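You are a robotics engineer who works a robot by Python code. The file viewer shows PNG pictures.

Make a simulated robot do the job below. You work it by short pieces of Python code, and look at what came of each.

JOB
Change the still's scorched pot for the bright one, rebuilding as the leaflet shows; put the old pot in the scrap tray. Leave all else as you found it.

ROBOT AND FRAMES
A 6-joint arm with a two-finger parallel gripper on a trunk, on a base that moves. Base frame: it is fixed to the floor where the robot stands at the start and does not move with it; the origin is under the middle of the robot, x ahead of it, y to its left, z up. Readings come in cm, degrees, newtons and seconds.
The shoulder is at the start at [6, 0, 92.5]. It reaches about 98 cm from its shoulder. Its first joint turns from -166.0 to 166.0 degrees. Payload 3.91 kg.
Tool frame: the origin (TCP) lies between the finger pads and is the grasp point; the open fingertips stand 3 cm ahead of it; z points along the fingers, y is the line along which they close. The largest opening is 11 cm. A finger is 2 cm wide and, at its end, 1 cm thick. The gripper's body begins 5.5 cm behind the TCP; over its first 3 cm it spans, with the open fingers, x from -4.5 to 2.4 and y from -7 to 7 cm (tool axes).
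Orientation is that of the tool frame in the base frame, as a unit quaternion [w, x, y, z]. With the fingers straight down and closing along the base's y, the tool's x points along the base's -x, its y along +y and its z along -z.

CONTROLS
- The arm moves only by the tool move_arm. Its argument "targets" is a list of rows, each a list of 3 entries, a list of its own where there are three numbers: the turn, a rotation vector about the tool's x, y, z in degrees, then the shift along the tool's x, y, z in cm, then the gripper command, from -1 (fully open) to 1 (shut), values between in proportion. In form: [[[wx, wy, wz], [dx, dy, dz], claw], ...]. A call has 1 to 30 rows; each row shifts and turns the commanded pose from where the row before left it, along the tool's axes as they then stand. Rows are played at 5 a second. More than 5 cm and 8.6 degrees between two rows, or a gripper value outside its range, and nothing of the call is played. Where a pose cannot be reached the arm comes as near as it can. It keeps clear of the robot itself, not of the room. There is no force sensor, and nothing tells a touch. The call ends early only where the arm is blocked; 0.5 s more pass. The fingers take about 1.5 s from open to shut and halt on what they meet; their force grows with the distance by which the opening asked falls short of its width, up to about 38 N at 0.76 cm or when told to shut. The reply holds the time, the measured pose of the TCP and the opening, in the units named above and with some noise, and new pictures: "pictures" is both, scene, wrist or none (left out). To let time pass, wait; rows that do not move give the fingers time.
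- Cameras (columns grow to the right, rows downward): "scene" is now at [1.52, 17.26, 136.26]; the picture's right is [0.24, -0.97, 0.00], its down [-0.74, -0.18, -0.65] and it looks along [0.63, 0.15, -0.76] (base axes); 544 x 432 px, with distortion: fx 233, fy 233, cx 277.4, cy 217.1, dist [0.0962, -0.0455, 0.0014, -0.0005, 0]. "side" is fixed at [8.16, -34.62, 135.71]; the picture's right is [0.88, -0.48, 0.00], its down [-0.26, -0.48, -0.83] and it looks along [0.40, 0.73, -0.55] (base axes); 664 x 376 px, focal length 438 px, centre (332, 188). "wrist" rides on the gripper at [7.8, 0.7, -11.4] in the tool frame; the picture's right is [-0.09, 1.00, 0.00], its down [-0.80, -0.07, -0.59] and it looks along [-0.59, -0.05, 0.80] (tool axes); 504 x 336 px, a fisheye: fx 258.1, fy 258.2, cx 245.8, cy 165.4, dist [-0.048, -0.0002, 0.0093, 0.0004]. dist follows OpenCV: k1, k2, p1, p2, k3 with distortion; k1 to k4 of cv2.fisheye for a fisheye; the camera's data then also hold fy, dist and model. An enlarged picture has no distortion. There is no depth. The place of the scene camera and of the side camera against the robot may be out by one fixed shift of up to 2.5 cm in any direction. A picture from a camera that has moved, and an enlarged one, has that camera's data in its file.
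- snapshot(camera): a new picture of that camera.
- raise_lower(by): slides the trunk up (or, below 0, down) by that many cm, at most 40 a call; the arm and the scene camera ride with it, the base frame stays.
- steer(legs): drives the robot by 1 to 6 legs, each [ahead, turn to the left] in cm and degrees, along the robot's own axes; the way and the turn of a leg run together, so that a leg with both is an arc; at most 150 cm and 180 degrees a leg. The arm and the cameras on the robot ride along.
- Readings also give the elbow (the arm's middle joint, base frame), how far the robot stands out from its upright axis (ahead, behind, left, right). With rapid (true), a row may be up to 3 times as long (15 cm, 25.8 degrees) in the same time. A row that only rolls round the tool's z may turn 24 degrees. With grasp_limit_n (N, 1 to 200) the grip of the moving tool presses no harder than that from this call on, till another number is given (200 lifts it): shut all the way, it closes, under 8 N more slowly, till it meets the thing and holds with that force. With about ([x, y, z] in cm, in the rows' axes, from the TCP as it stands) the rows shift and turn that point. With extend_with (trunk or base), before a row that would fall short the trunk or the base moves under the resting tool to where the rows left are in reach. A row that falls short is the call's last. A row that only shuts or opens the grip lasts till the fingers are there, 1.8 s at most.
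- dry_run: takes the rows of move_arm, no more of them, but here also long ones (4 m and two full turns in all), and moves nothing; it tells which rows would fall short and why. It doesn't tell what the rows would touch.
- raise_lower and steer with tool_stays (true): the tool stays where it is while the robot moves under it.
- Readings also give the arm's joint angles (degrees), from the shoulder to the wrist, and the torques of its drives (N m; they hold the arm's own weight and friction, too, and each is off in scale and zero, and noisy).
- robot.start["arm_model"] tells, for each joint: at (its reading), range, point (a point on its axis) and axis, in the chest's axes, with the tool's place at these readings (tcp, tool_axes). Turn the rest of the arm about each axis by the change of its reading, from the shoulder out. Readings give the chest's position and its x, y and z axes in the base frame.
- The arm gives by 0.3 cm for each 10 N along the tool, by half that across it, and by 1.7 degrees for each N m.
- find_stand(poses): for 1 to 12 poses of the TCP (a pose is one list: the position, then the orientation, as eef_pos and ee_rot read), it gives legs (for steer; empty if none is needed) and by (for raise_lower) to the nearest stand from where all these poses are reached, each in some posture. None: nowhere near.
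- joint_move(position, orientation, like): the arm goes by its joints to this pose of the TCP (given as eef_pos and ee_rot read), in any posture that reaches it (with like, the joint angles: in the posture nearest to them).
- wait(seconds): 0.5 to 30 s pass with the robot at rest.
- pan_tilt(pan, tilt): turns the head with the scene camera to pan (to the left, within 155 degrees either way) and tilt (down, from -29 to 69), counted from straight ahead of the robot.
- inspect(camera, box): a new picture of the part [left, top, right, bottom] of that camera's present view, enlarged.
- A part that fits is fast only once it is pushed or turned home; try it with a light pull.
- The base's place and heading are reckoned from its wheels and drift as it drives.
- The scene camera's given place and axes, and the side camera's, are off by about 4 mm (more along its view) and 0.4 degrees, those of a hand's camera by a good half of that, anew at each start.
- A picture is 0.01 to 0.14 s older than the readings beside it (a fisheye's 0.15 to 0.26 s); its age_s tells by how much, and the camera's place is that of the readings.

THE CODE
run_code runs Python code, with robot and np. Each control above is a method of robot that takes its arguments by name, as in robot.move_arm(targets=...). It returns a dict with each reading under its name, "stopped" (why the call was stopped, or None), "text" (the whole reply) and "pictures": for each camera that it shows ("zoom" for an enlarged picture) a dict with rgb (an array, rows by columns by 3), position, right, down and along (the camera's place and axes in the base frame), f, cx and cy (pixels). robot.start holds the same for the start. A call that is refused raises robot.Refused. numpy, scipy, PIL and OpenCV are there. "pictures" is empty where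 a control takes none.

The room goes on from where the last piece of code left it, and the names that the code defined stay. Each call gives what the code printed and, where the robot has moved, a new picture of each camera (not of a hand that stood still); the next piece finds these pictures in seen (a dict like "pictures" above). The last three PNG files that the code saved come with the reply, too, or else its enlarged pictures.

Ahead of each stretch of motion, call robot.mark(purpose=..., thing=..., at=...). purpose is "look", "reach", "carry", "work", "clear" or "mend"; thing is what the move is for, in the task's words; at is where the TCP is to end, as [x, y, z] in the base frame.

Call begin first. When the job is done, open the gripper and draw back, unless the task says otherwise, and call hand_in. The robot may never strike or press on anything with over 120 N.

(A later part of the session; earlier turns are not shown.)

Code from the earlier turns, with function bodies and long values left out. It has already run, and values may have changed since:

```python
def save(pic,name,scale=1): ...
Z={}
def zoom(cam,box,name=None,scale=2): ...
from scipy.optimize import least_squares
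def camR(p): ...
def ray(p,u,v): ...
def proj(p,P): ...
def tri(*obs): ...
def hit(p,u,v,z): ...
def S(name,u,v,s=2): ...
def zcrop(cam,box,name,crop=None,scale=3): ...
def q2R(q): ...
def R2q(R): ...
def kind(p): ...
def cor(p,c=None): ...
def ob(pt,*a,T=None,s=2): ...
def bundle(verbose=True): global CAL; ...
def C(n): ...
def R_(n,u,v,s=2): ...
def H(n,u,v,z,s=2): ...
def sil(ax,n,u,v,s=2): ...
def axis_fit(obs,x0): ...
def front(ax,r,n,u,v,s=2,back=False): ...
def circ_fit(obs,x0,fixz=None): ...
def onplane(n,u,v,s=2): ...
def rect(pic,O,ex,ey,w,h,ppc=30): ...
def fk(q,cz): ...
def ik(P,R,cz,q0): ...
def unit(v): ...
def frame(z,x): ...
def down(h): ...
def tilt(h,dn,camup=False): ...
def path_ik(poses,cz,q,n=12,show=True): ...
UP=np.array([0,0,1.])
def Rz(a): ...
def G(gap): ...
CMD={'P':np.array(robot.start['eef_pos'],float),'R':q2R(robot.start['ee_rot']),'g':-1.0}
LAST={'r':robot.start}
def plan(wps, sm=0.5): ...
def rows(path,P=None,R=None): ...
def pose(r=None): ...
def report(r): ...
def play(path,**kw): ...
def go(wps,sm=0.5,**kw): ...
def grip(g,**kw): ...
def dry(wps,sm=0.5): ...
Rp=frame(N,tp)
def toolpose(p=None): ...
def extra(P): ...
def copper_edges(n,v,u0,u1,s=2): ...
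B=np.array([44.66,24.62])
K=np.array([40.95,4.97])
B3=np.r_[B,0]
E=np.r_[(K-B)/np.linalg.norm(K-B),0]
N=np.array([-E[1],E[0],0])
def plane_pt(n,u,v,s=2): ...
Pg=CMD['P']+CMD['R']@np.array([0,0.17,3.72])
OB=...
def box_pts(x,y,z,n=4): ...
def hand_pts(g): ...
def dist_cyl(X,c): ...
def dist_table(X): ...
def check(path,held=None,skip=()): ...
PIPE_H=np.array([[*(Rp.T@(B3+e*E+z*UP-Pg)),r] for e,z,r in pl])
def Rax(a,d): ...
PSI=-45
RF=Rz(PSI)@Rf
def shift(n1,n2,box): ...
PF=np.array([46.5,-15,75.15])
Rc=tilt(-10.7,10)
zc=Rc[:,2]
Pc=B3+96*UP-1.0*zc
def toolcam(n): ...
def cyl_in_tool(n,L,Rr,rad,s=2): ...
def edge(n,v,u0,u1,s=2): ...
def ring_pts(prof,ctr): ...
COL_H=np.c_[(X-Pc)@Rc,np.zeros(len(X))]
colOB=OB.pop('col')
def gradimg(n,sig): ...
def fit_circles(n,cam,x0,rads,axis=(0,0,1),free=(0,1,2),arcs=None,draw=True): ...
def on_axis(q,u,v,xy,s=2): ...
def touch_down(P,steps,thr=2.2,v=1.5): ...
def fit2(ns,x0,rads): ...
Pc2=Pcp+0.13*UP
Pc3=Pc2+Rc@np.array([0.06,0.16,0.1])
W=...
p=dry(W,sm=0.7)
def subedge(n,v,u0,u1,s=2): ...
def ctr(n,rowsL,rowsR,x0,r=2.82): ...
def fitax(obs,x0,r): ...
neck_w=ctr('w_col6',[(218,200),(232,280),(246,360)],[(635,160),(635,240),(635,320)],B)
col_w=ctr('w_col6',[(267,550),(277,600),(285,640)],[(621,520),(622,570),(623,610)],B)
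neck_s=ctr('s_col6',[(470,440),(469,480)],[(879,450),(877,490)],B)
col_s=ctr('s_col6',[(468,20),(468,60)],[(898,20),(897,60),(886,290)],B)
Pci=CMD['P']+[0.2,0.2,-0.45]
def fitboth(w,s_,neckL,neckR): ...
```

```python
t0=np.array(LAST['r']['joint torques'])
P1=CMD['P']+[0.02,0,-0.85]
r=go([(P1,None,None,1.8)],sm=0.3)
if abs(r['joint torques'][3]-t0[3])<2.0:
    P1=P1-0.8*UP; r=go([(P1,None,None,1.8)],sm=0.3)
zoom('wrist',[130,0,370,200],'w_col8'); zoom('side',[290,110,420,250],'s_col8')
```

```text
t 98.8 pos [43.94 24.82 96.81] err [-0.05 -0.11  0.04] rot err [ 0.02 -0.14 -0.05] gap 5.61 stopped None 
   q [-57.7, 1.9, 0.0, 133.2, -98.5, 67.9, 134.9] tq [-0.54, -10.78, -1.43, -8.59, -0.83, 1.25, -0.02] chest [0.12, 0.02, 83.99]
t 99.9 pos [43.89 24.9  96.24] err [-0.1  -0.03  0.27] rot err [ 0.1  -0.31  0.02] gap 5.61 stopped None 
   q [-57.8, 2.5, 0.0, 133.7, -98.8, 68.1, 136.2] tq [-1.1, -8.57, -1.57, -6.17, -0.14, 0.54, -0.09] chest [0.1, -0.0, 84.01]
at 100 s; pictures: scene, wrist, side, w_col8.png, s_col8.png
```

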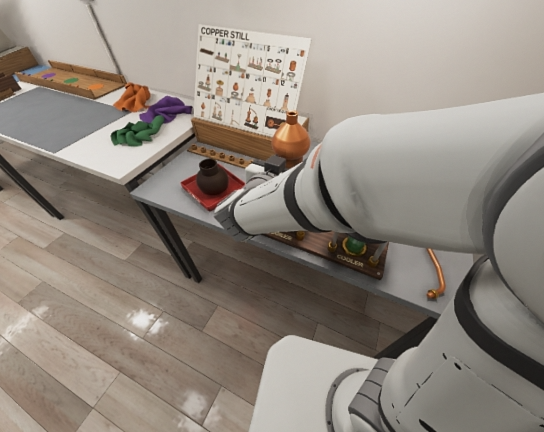

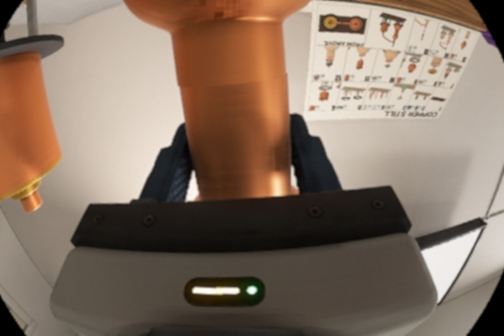

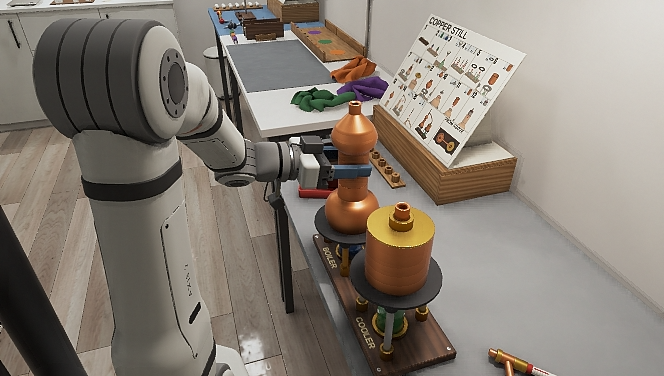

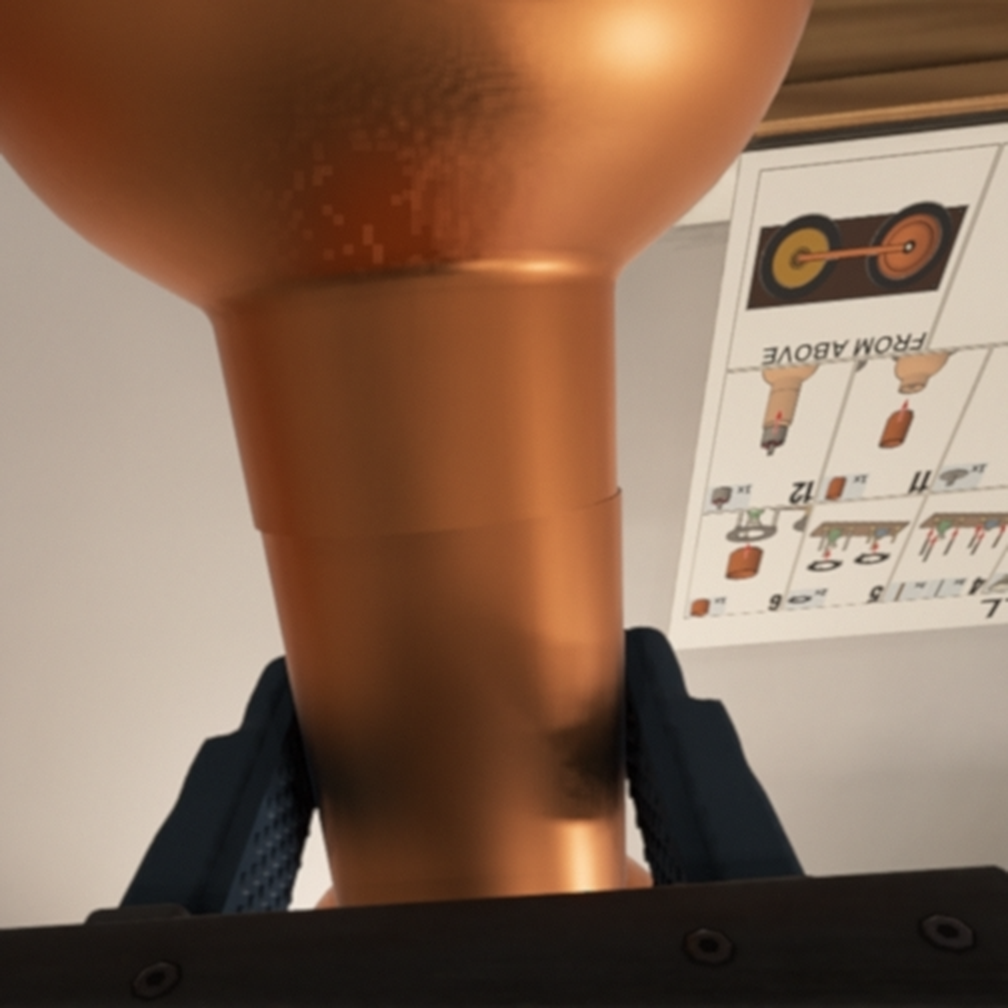

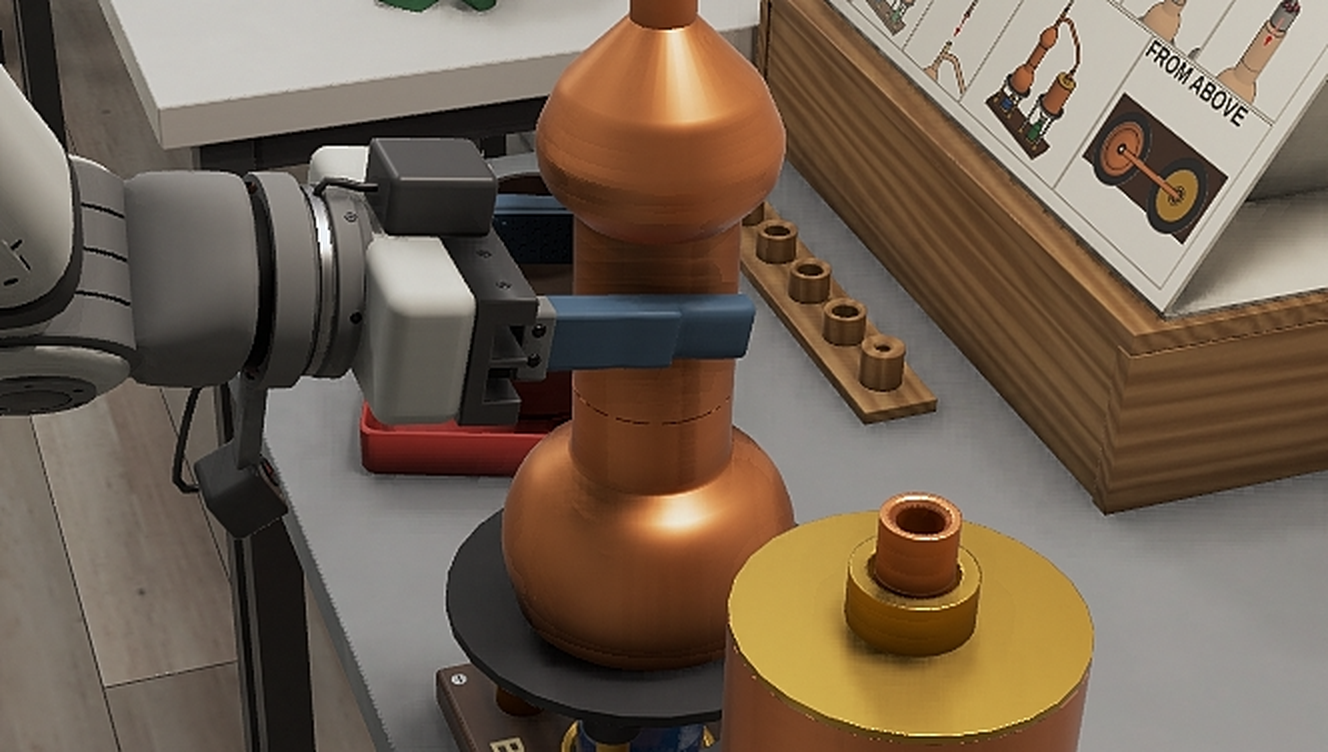

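```python
P1=CMD['P']+0.15*UP
robot.mark(purpose='clear',thing='column with basket and head',at=(P1-8*zc).round(1).tolist())
r=go([(P1,None,G(6.2),5),(P1,None,G(8),5)],sm=0.3)
OB['col']=colOB
W=[(P1-8*zc,Rc,None,12),([31.5,25,100],tilt(-10.7,30),G(7),20),([34,15,105],tilt(-10.7,62),G(3),22),([41,1,108],tilt(-10,80),None,22),([46,-12,99],Rz(-25)@down(-10),None,22),(PF+6*UP,RF,None,20),(PF+1.2*UP,RF,None,8)]
p=dry(W); check(p,skip=('pipe',))
robot.mark(purpose='reach',thing='pipe with thermometer',at=PF.round(1).tolist())
r=play(p)
zoom('wrist',[150,0,350,220],'w_pipe3'); zoom('scene',[258,95,330,215],'c_stack')
```

```text
t 101.7 pos [43.91 24.91 96.21] err [-0.08 -0.02  0.09] rot err [ 0.18 -0.16 -0.07] gap 8.04 stopped None 
   q [-57.8, 2.5, 0.0, 133.7, -98.8, 68.0, 136.2] tq [-0.66, -9.99, -1.47, -7.46, -0.51, 0.92, -0.02] chest [0.11, 0.01, 84.0]
30 rows: every row is in reach
 min [-73. -23. 103. -99.  45. -37.] max [ 21.  17. 135.   3.  80. 136.] maxstep [11.  4.  4. 10.  4. 14.]
 clear<5: {('hand', 'pot'): (3.0, 0), ('hand', 'col'): (0.9, 1), ('hand', 'cooler'): (4.1, 15), ('hand', 'table'): (1.2, 29)}
t 108.0 pos [ 46.46 -15.1   76.44] err [-0.04 -0.1   0.09] rot err [ 0.26 -0.23 -0.03] gap 3.08 stopped None 
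   q [21.5, 17.1, 0.0, 119.5, 3.1, 44.5, -37.5] tq [-0.77, -15.73, -1.47, -6.88, 0.25, 0.09, -0.03] chest [0.12, 0.01, 84.0]
at 108 s; pictures: scene, wrist, side, w_pipe3.png, c_stack.png
```

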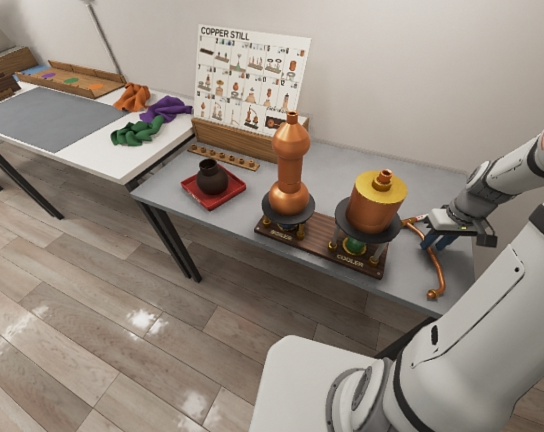

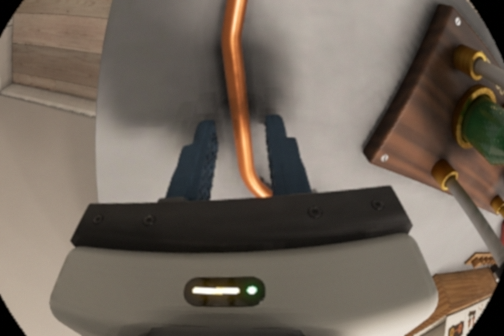

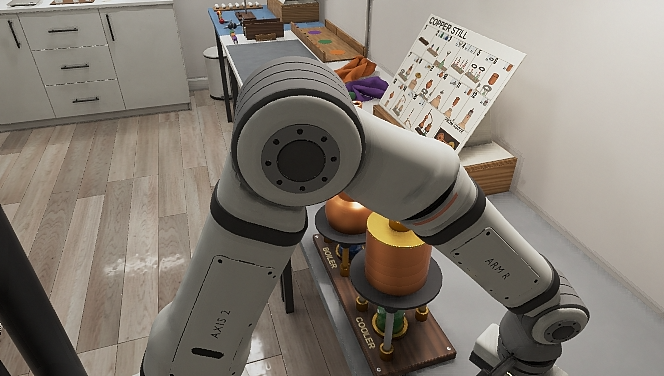

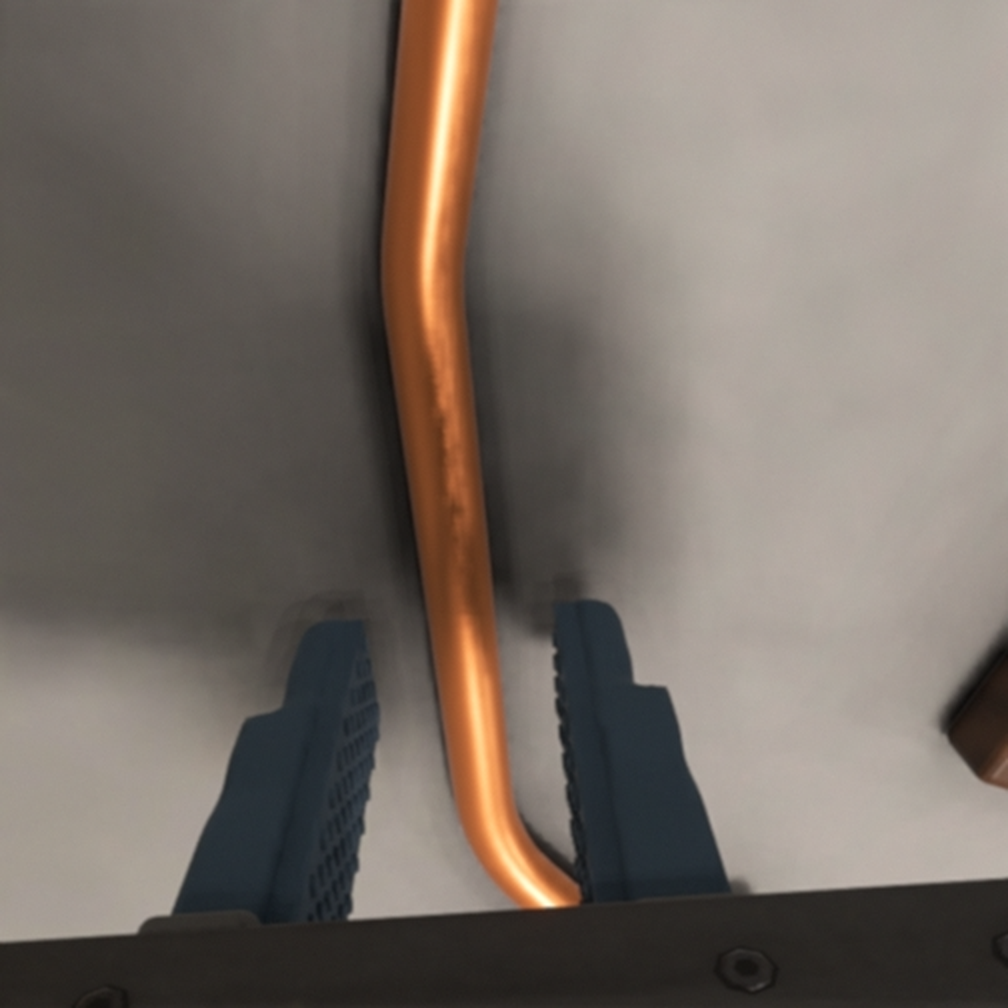

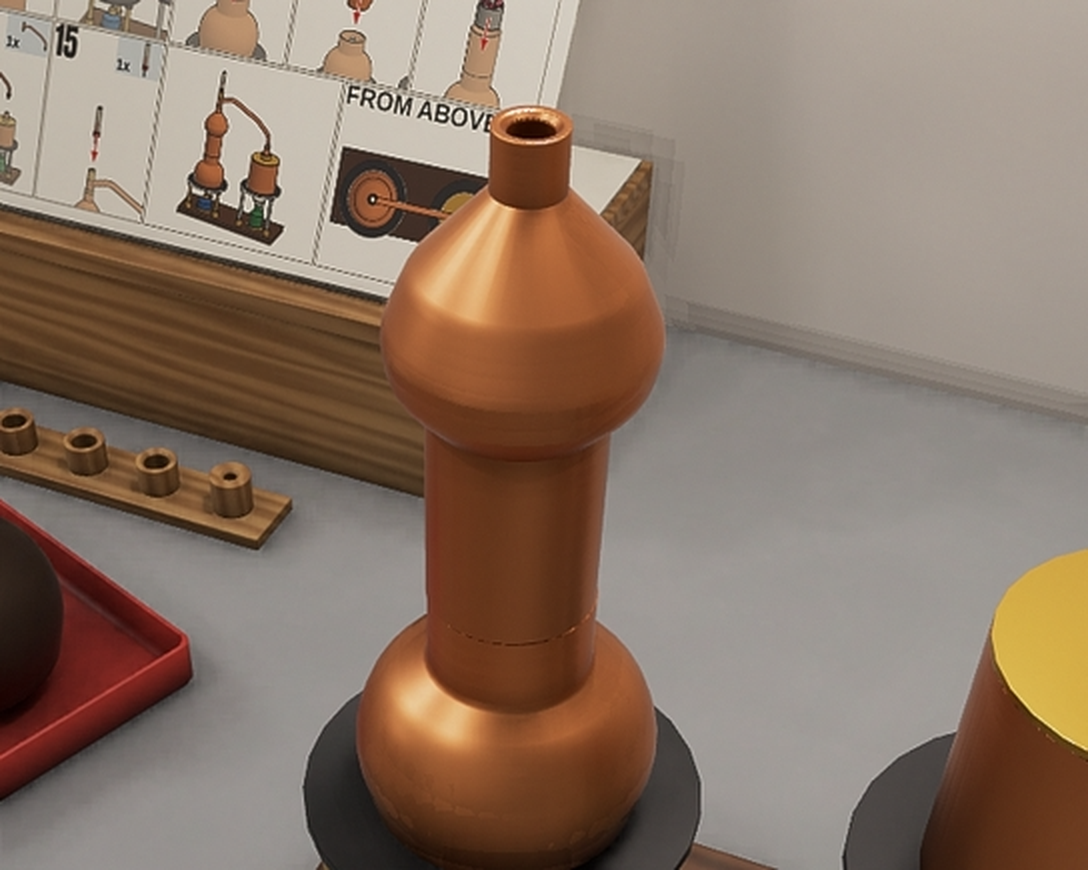

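```python
r=go([(PF,None,G(2.2),2.5)],sm=0.3)
zoom('wrist',[340,0,504,190],'w9'); print(shift('w8','w9',(90,40,190,180)))
r=grip(1.0)
zoom('wrist',[340,0,504,190],'w10'); print(shift('w5','w10',(90,40,190,180)))
zoom('scene',[395,195,445,240],'c15'); zoom('wrist',[150,0,350,220],'w_pipe4')
```

```text
t 109.1 pos [ 46.4  -15.14  75.18] err [-0.1  -0.14  0.03] rot err [ 0.26 -0.23 -0.03] gap 2.29 stopped None 
   q [21.5, 18.3, 0.0, 120.1, 3.2, 42.7, -37.7] tq [-0.79, -15.74, -1.49, -6.74, 0.24, 0.11, -0.05] chest [0.12, 0.01, 84.0]
(0.994, array([1.73, 5.68]))
t 109.9 pos [ 46.57 -15.12  75.17] err [ 0.07 -0.12  0.02] rot err [ 0.26 -0.23 -0.03] gap 1.1 stopped None 
   q [21.5, 18.3, 0.0, 120.0, 3.2, 42.9, -37.6] tq [-0.78, -15.01, -1.42, -7.18, 0.18, 0.26, 0.0] chest [0.12, 0.01, 84.0]
(0.974, array([ 0.97, -1.86]))
at 110 s; pictures: scene, wrist, side, w10.png, c15.png, w_pipe4.png
```

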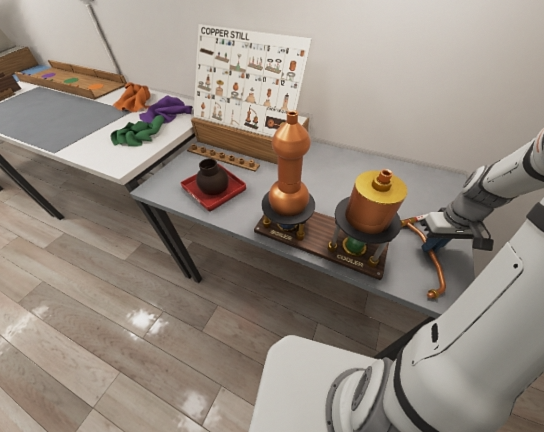

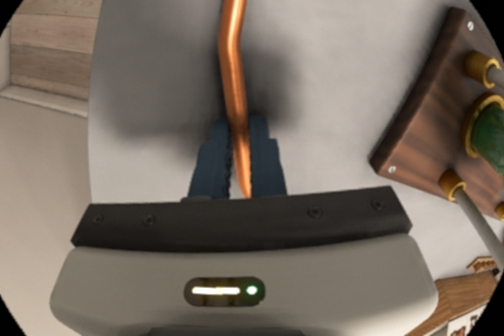

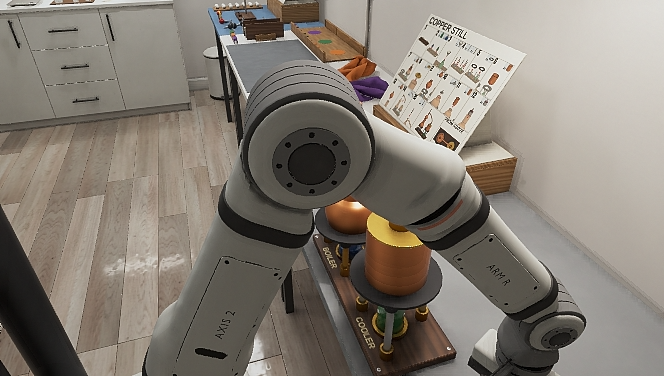

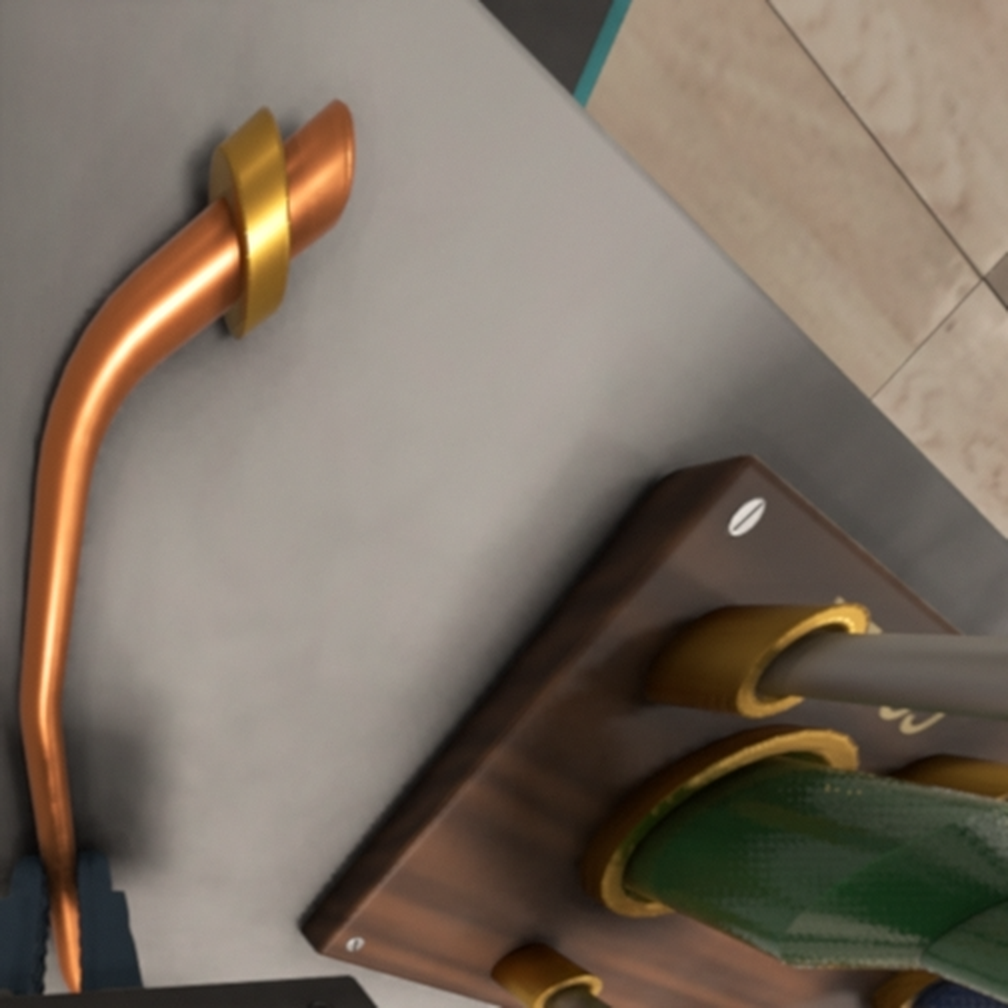

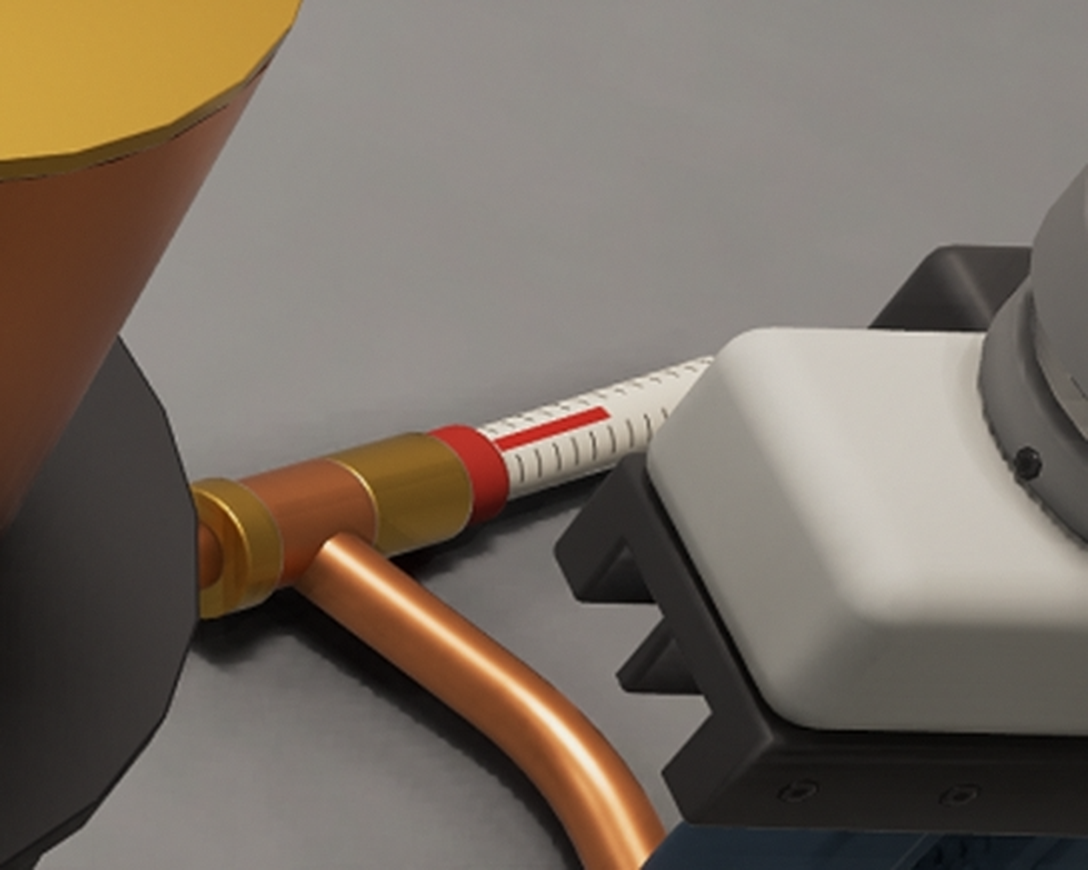

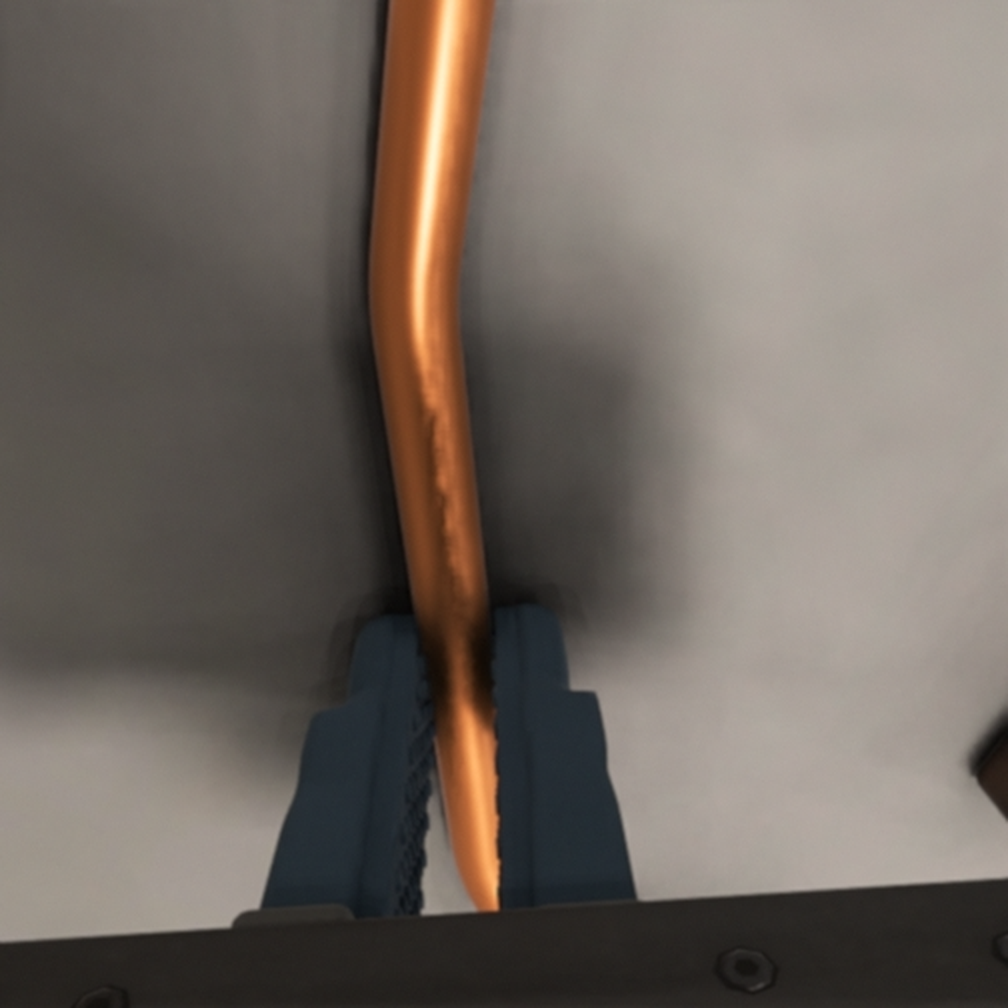

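```python
a0=B3+112.35*UP+0.95*N; a1=B3+20*E+100.45*UP+0.95*N; ax=unit(a1-a0)
D=Rax(ax,4.0)
if (D@UP)@N<0: D=D.T
PIPE_H2=PIPE_H.copy(); Xw=PIPE_H[:,:3]@Rp.T+Pg; PIPE_H2[:,:3]=((Xw-a0)@D.T+a0-Pg)@Rp
Rq=D.T@Rp; Pq=D.T@(Pg-a0)+a0; print(Pq,Rq[:,2])
W=[(PF+[0,0,4.5],Rz(PSI)@Rax(E,-77)@Rp,None,7),([47.5,-15,87],Rz(-42)@Rax(E,-68)@Rp,None,16),([51,-11,102],Rz(-28)@Rax(E,-48)@Rp,None,18),([50,3,112.5],Rz(-8)@Rax(E,-18)@Rp,None,18),(Pq+5*UP+2*N+1.5*E,Rq,None,16),(Pq+4*UP,None,None,8),(Pq+2.6*UP,None,None,4)]
p=dry(W,sm=0.6); check(p,PIPE_H2,skip=('pipe',))
```

```text
[ 40.53180697  15.80390181 109.09292165] [ 0.97404674 -0.21826363  0.05994945]
26 rows: every row is in reach
 min [ -54.  -23.  117. -104.   37.  -38.] max [ 22.  18. 135.   3.  71.  49.] maxstep [ 7.  3.  3. 10.  7.  8.]
 clear<5: {('hand', 'table'): (0.4, 0), ('held', 'table'): (0.1, 0), ('hand', 'cooler'): (4.6, 4), ('held', 'cooler'): (1.5, 25), ('held', 'col'): (1.0, 25), ('hand', 'col'): (4.4, 25)}
at 110 s; pictures: scene, wrist, side
```

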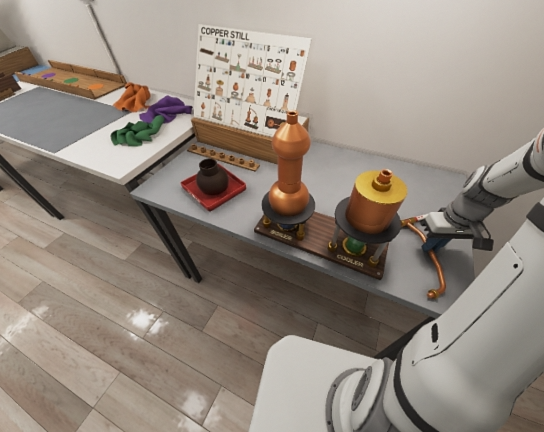

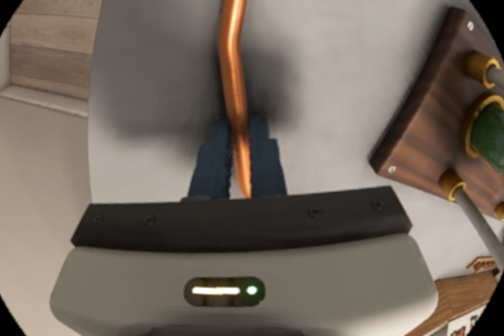

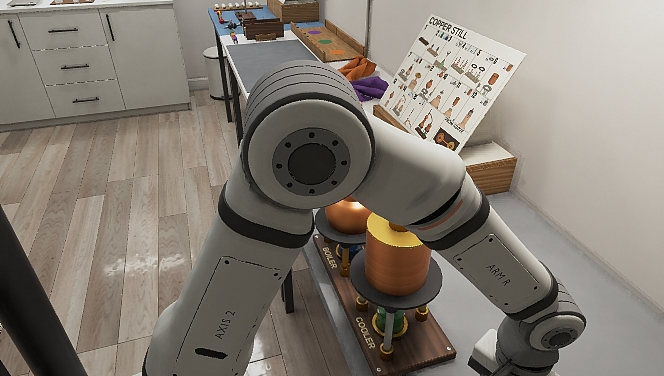

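```python
robot.mark(purpose='carry',thing='pipe with thermometer',at=Pq.round(1).tolist())
r=go(W[:1],sm=0.5)
zoom('wrist',[340,0,504,190],'w11'); s=shift('w10','w11',(90,40,190,180)); print(s)
zoom('scene',[395,180,455,235],'c16')
if r['finger_gap']>0.95 and np.abs(s[1]).max()<8:
    r=go(W[1:],sm=0.6)
    zoom('side',[310,20,440,130],'s11'); zoom('side',[360,150,450,230],'s12'); zoom('scene',[258,25,330,125],'c17')
```

```text
t 111.4 pos [ 46.44 -15.11  79.64] err [-0.06 -0.11 -0.01] rot err [-0.08 -0.24  0.07] gap 1.1 stopped None 
   q [16.7, 9.5, 0.0, 124.9, -13.8, 35.9, -20.1] tq [-0.88, -13.12, -1.44, -7.72, -0.01, -0.16, 0.01] chest [0.1, 0.01, 83.99]
(0.963, array([-0.06, -0.32]))
t 116.3 pos [ 40.48  15.69 111.73] err [-0.05 -0.11  0.04] rot err [-0.02 -0.23 -0.06] gap 1.1 stopped None 
   q [-54.3, -20.1, 0.0, 135.4, -103.7, 70.9, 48.8] tq [-0.34, -1.98, -1.46, -9.69, -0.96, 0.68, -0.03] chest [0.12, 0.01, 83.99]
at 116 s; pictures: scene, wrist, side, s11.png, s12.png, c17.png
```

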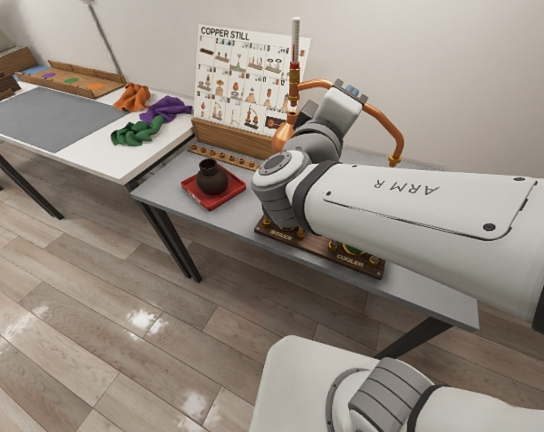

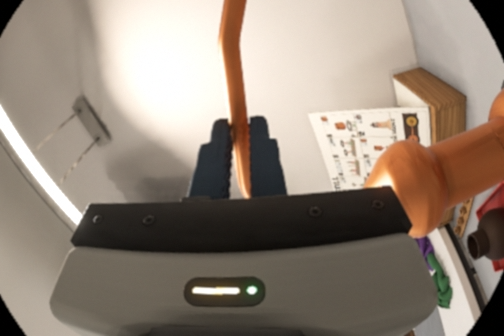

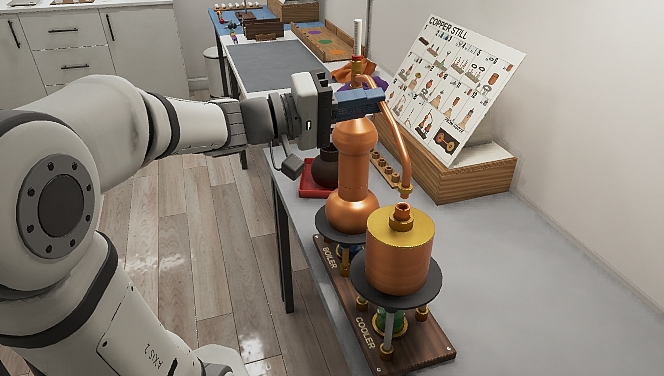

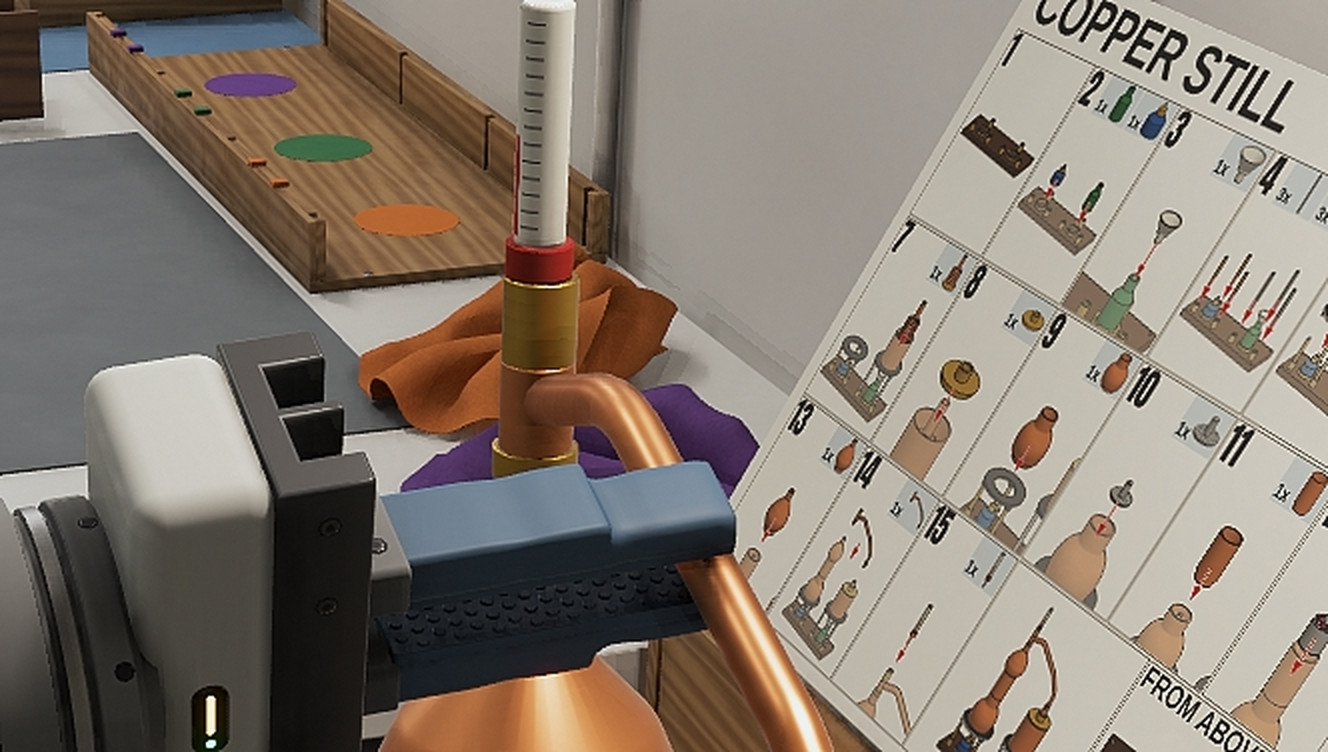

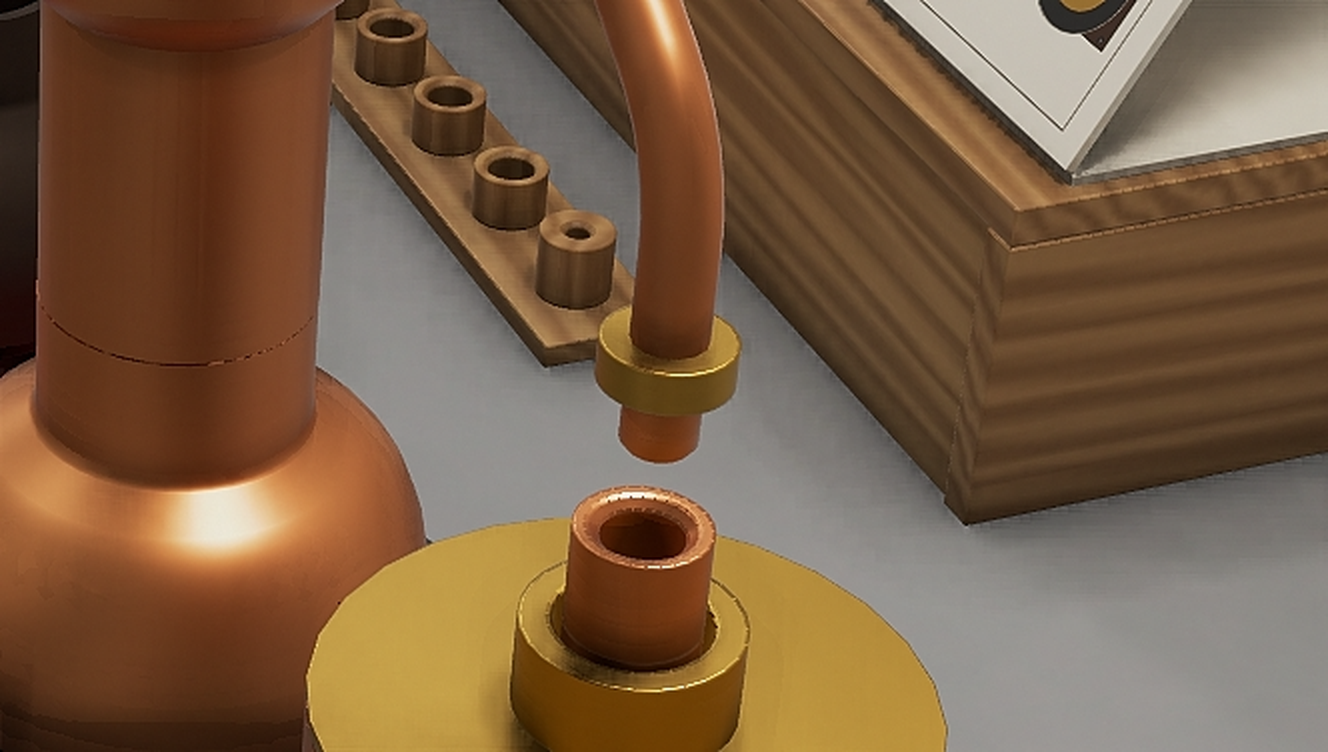

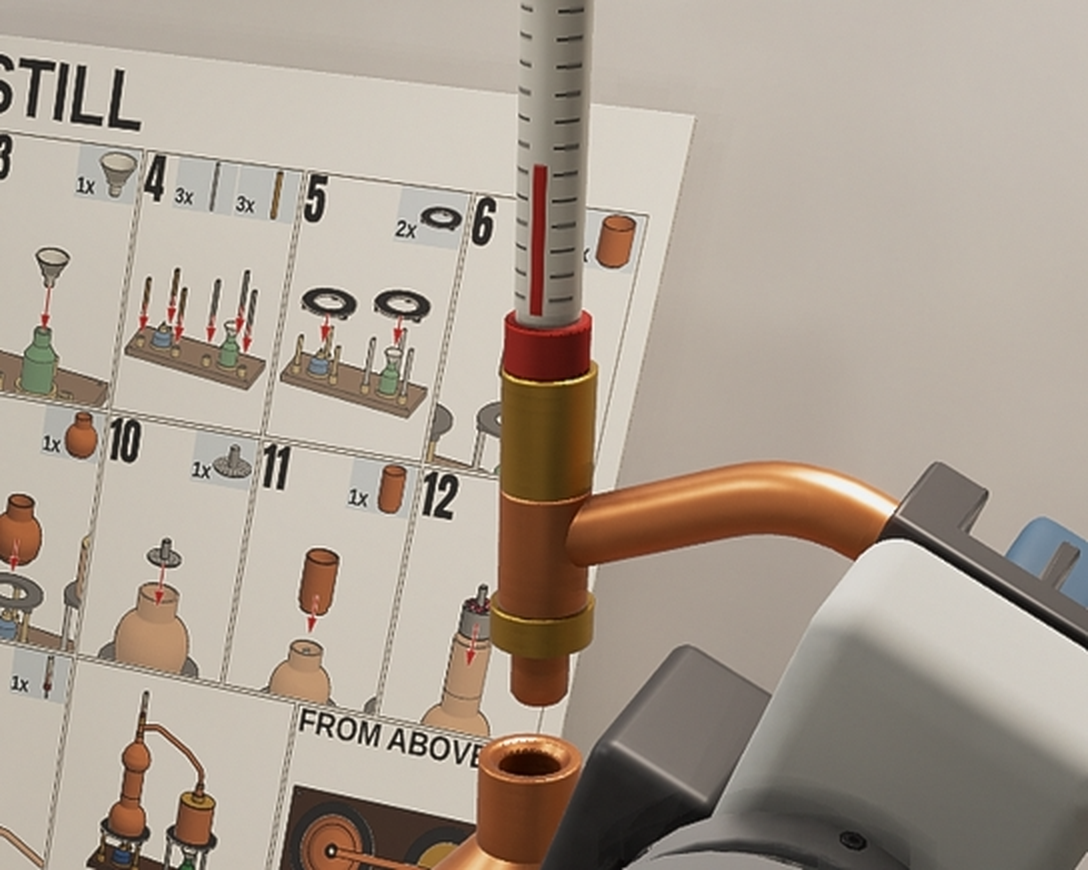

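```python
zoom('side',[325,105,385,165],'s13')
zoom('wrist',[340,0,504,190],'w12')
zoom('scene',[372,135,422,180],'c18')
Tobs=ctr('s11',[(503,310),(502,345)],[(578,310),(577,345)],B)+ctr('c17',[(502,400),(501,470)],[(597,400),(594,470)],B)
print('T brass',fitax(Tobs,B,0.89))
Tobs2=ctr('s11',[(500,400),(499,425)],[],B)+ctr('c17',[(500,530),(498,580)],[(588,585)],B)
print('T tube',fitax(Tobs2,B,0.86))
Tref=ctr('s1',[(532,380),(531,415)],[(606,380),(605,415)],B)+ctr('refT_c',[(494,460),(492,530)],[(584,460),(580,530)],B)
print('T brass at start',fitax(Tref,B,0.89))
Href=ctr('s1',[(520,565),(520,590)],[(606,565),(605,590)],B)+ctr('refT_c',[(478,710),(477,745)],[(578,710),(576,745)],B)
print('head neck at start',fitax(Href,B,1.07))
Hn=ctr('s_col8',[(629,8)],[(697,8)],B)+ctr('c17',[(479,780),(478,815)],[],B)+ctr('c_stack',[(490,150),(489,175)],[(572,150),(570,175)],B)
print('head neck now',fitax(Hn,B,1.07))
```

```text
T brass (array([44.703, 24.571]), array([-0.01,  0.  , -0.02,  0.02, -0.01,  0.07,  0.01,  0.05]))
T tube (array([44.594, 24.503]), array([-0.01,  0.01,  0.03,  0.02,  0.04]))
T brass at start (array([44.645, 24.615]), array([ 0.  , -0.  ,  0.01, -0.01,  0.  , -0.  ,  0.  ,  0.  ]))
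head neck at start (array([44.648, 24.62 ]), array([0.03, 0.01, 0.03, 0.01, 0.01, 0.04, 0.02, 0.02]))
head neck now (array([44.66 , 24.612]), array([0.01, 0.02, 0.01, 0.02, 0.  , 0.02, 0.03, 0.02]))
at 116 s; pictures: s13.png, w12.png, c18.png
```

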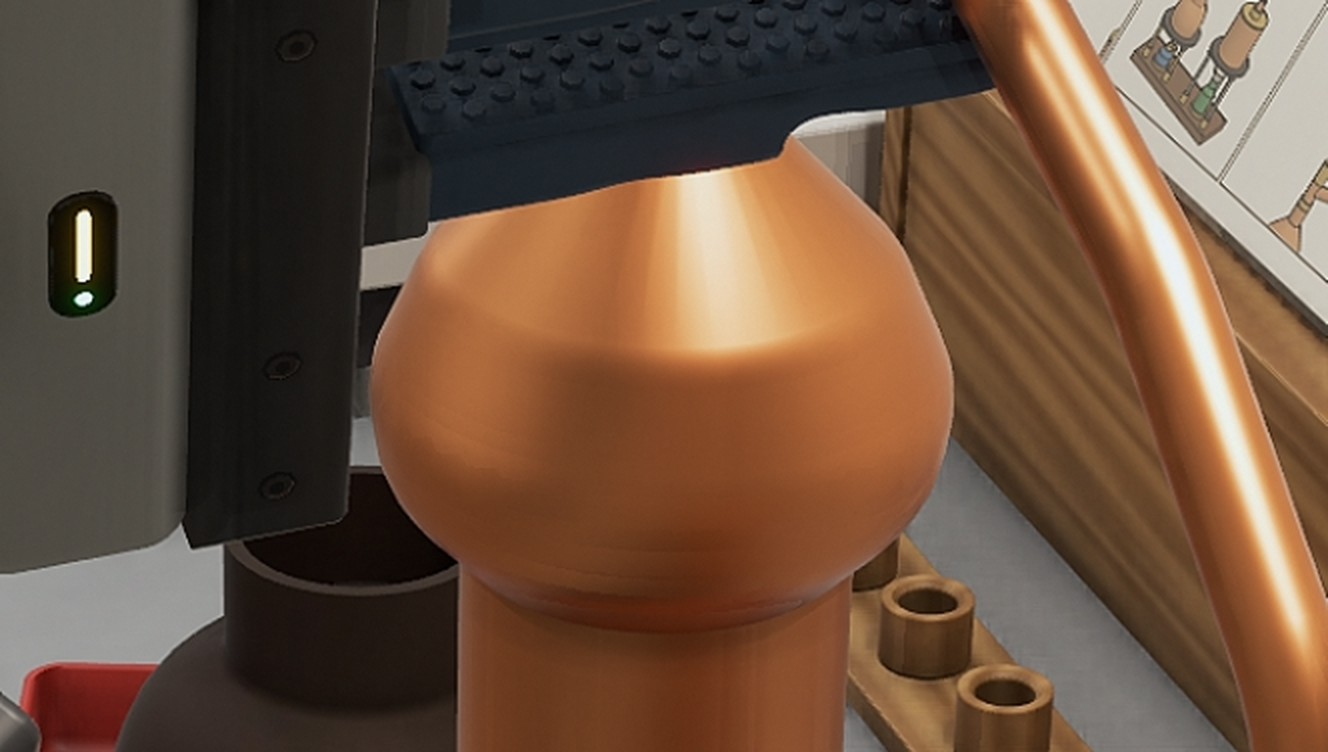

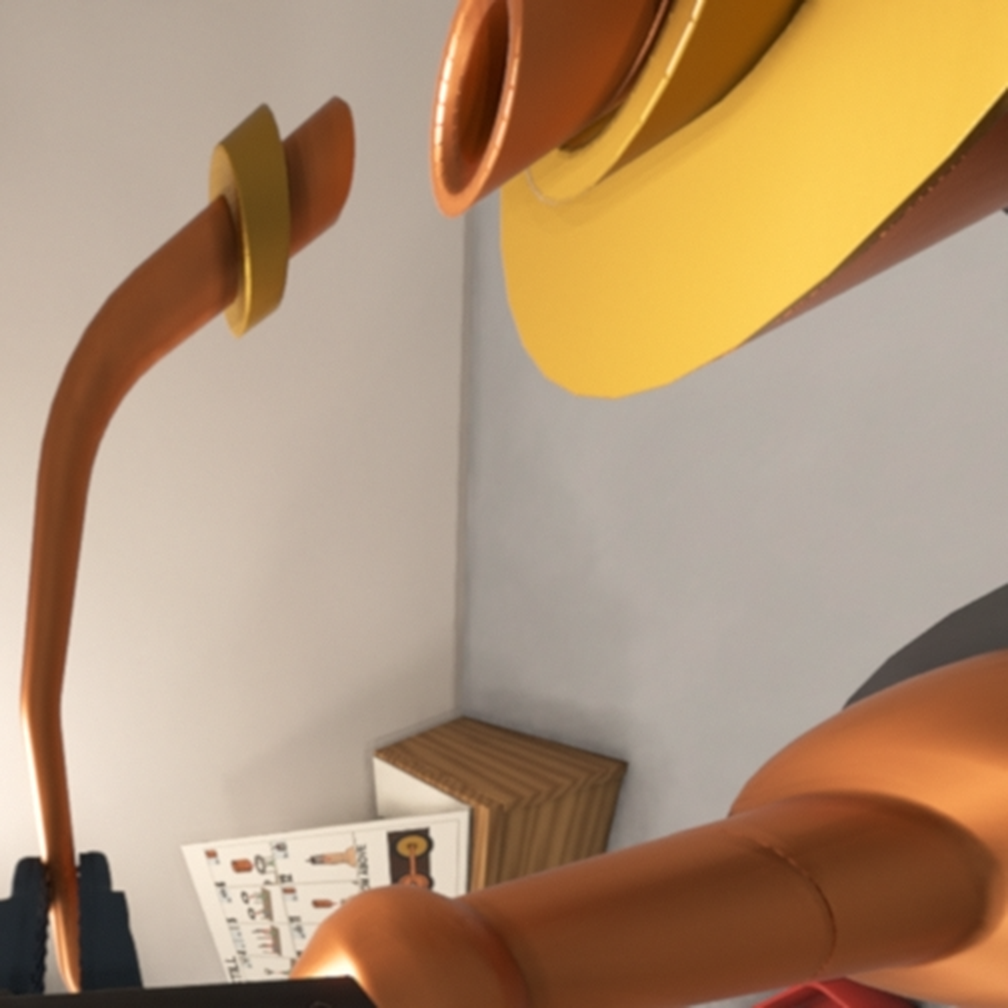

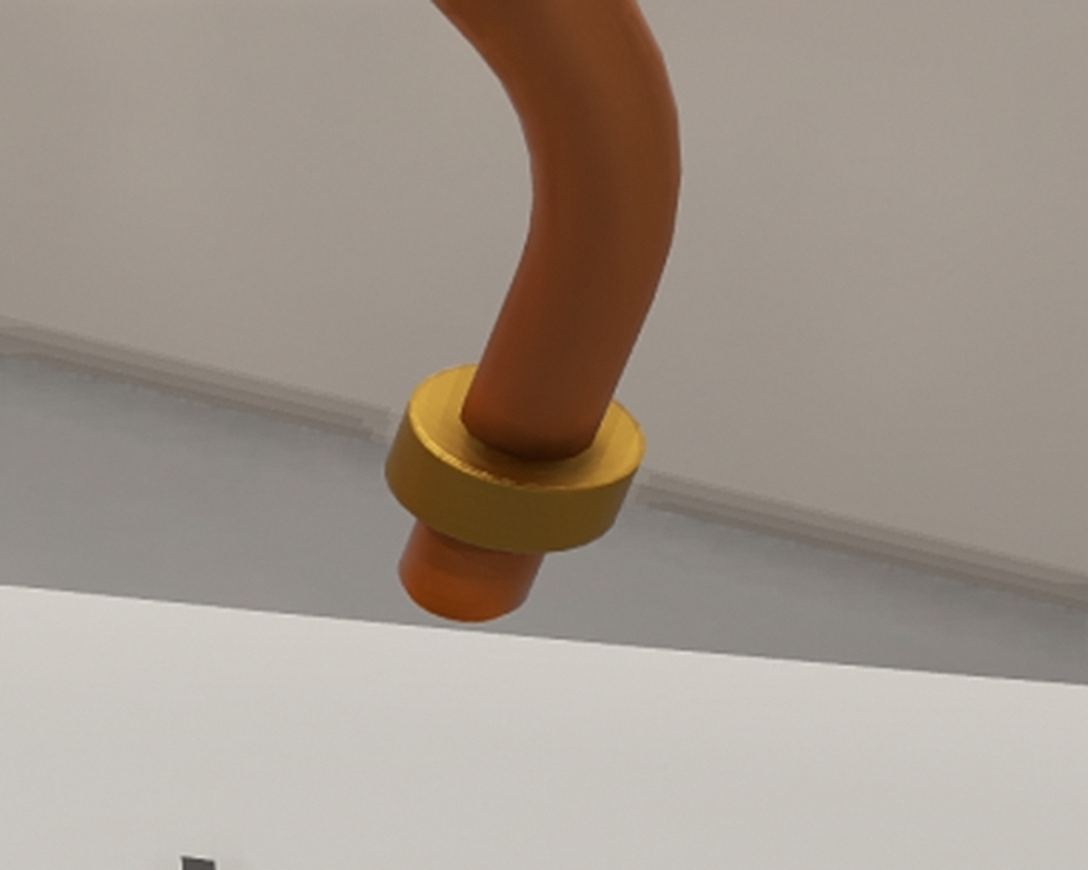

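```python
def fitc2(ns,x0,rads,arcs=None):
    obs=[]
    for n in ns:
        d=np.array(x0)[:2]-C(n)['position'][:2]; h=np.degrees(np.arctan2(d[1],d[0]))
        # e1=-x, e2=-y : angle h points toward the camera
        c=fit_circles(n,C(n),x0,rads,free=(0,1),draw=True,arcs=h+np.arange(-85,86,5)); u,v=proj(C(n),c)[0]; obs.append((C(n),u,v))
    return tri(*obs)
print('K collar ref',fitc2(['s2','refK_c'],[*K,99.8],[(1.04,0),(1.04,0.7)]))
print('K collar now',fitc2(['s12','c18'],[K[0],K[1]-0.1,102.4],[(1.04,0),(1.04,0.7)]))
print('T ref',fitc2(['s1','refT_c'],[*B,110.3],[(0.89,0),(0.89,2.05)]))
print('T now',fitc2(['s11','c17'],[44.68,24.55,112.9],[(0.89,0),(0.89,2.05)]))
Kobs=ctr('s12',[(597,372),(619,432)],[(740,362),(700,432)],K)
print('spigot side',[sil(K,*o) for o in ctr('s12',[(619,425)],[(700,428)],K)],'socket',[sil(K,*o) for o in ctr('s12',[(566,580)],[(712,585)],K)])
```

```text
K collar ref (array([40.89,  5.02, 99.79]), [0.02, 0.02])
K collar now (array([ 40.83,   4.76, 102.68]), [0.04, 0.04])
T ref (array([ 44.69,  24.63, 110.35]), [0.02, 0.02])
T now (array([ 44.67,  24.57, 112.91]), [0.02, 0.02])
spigot side [(0.5322621659728833, 101.6489406874856), (-0.6473132088059266, 101.7423586677545)] socket [(1.091848352932157, 98.66862162293387), (-1.085249327808681, 98.91972793716096)]
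at 116 s; pictures: refT_c_fit.png, s11_fit.png, c17_fit.png
```

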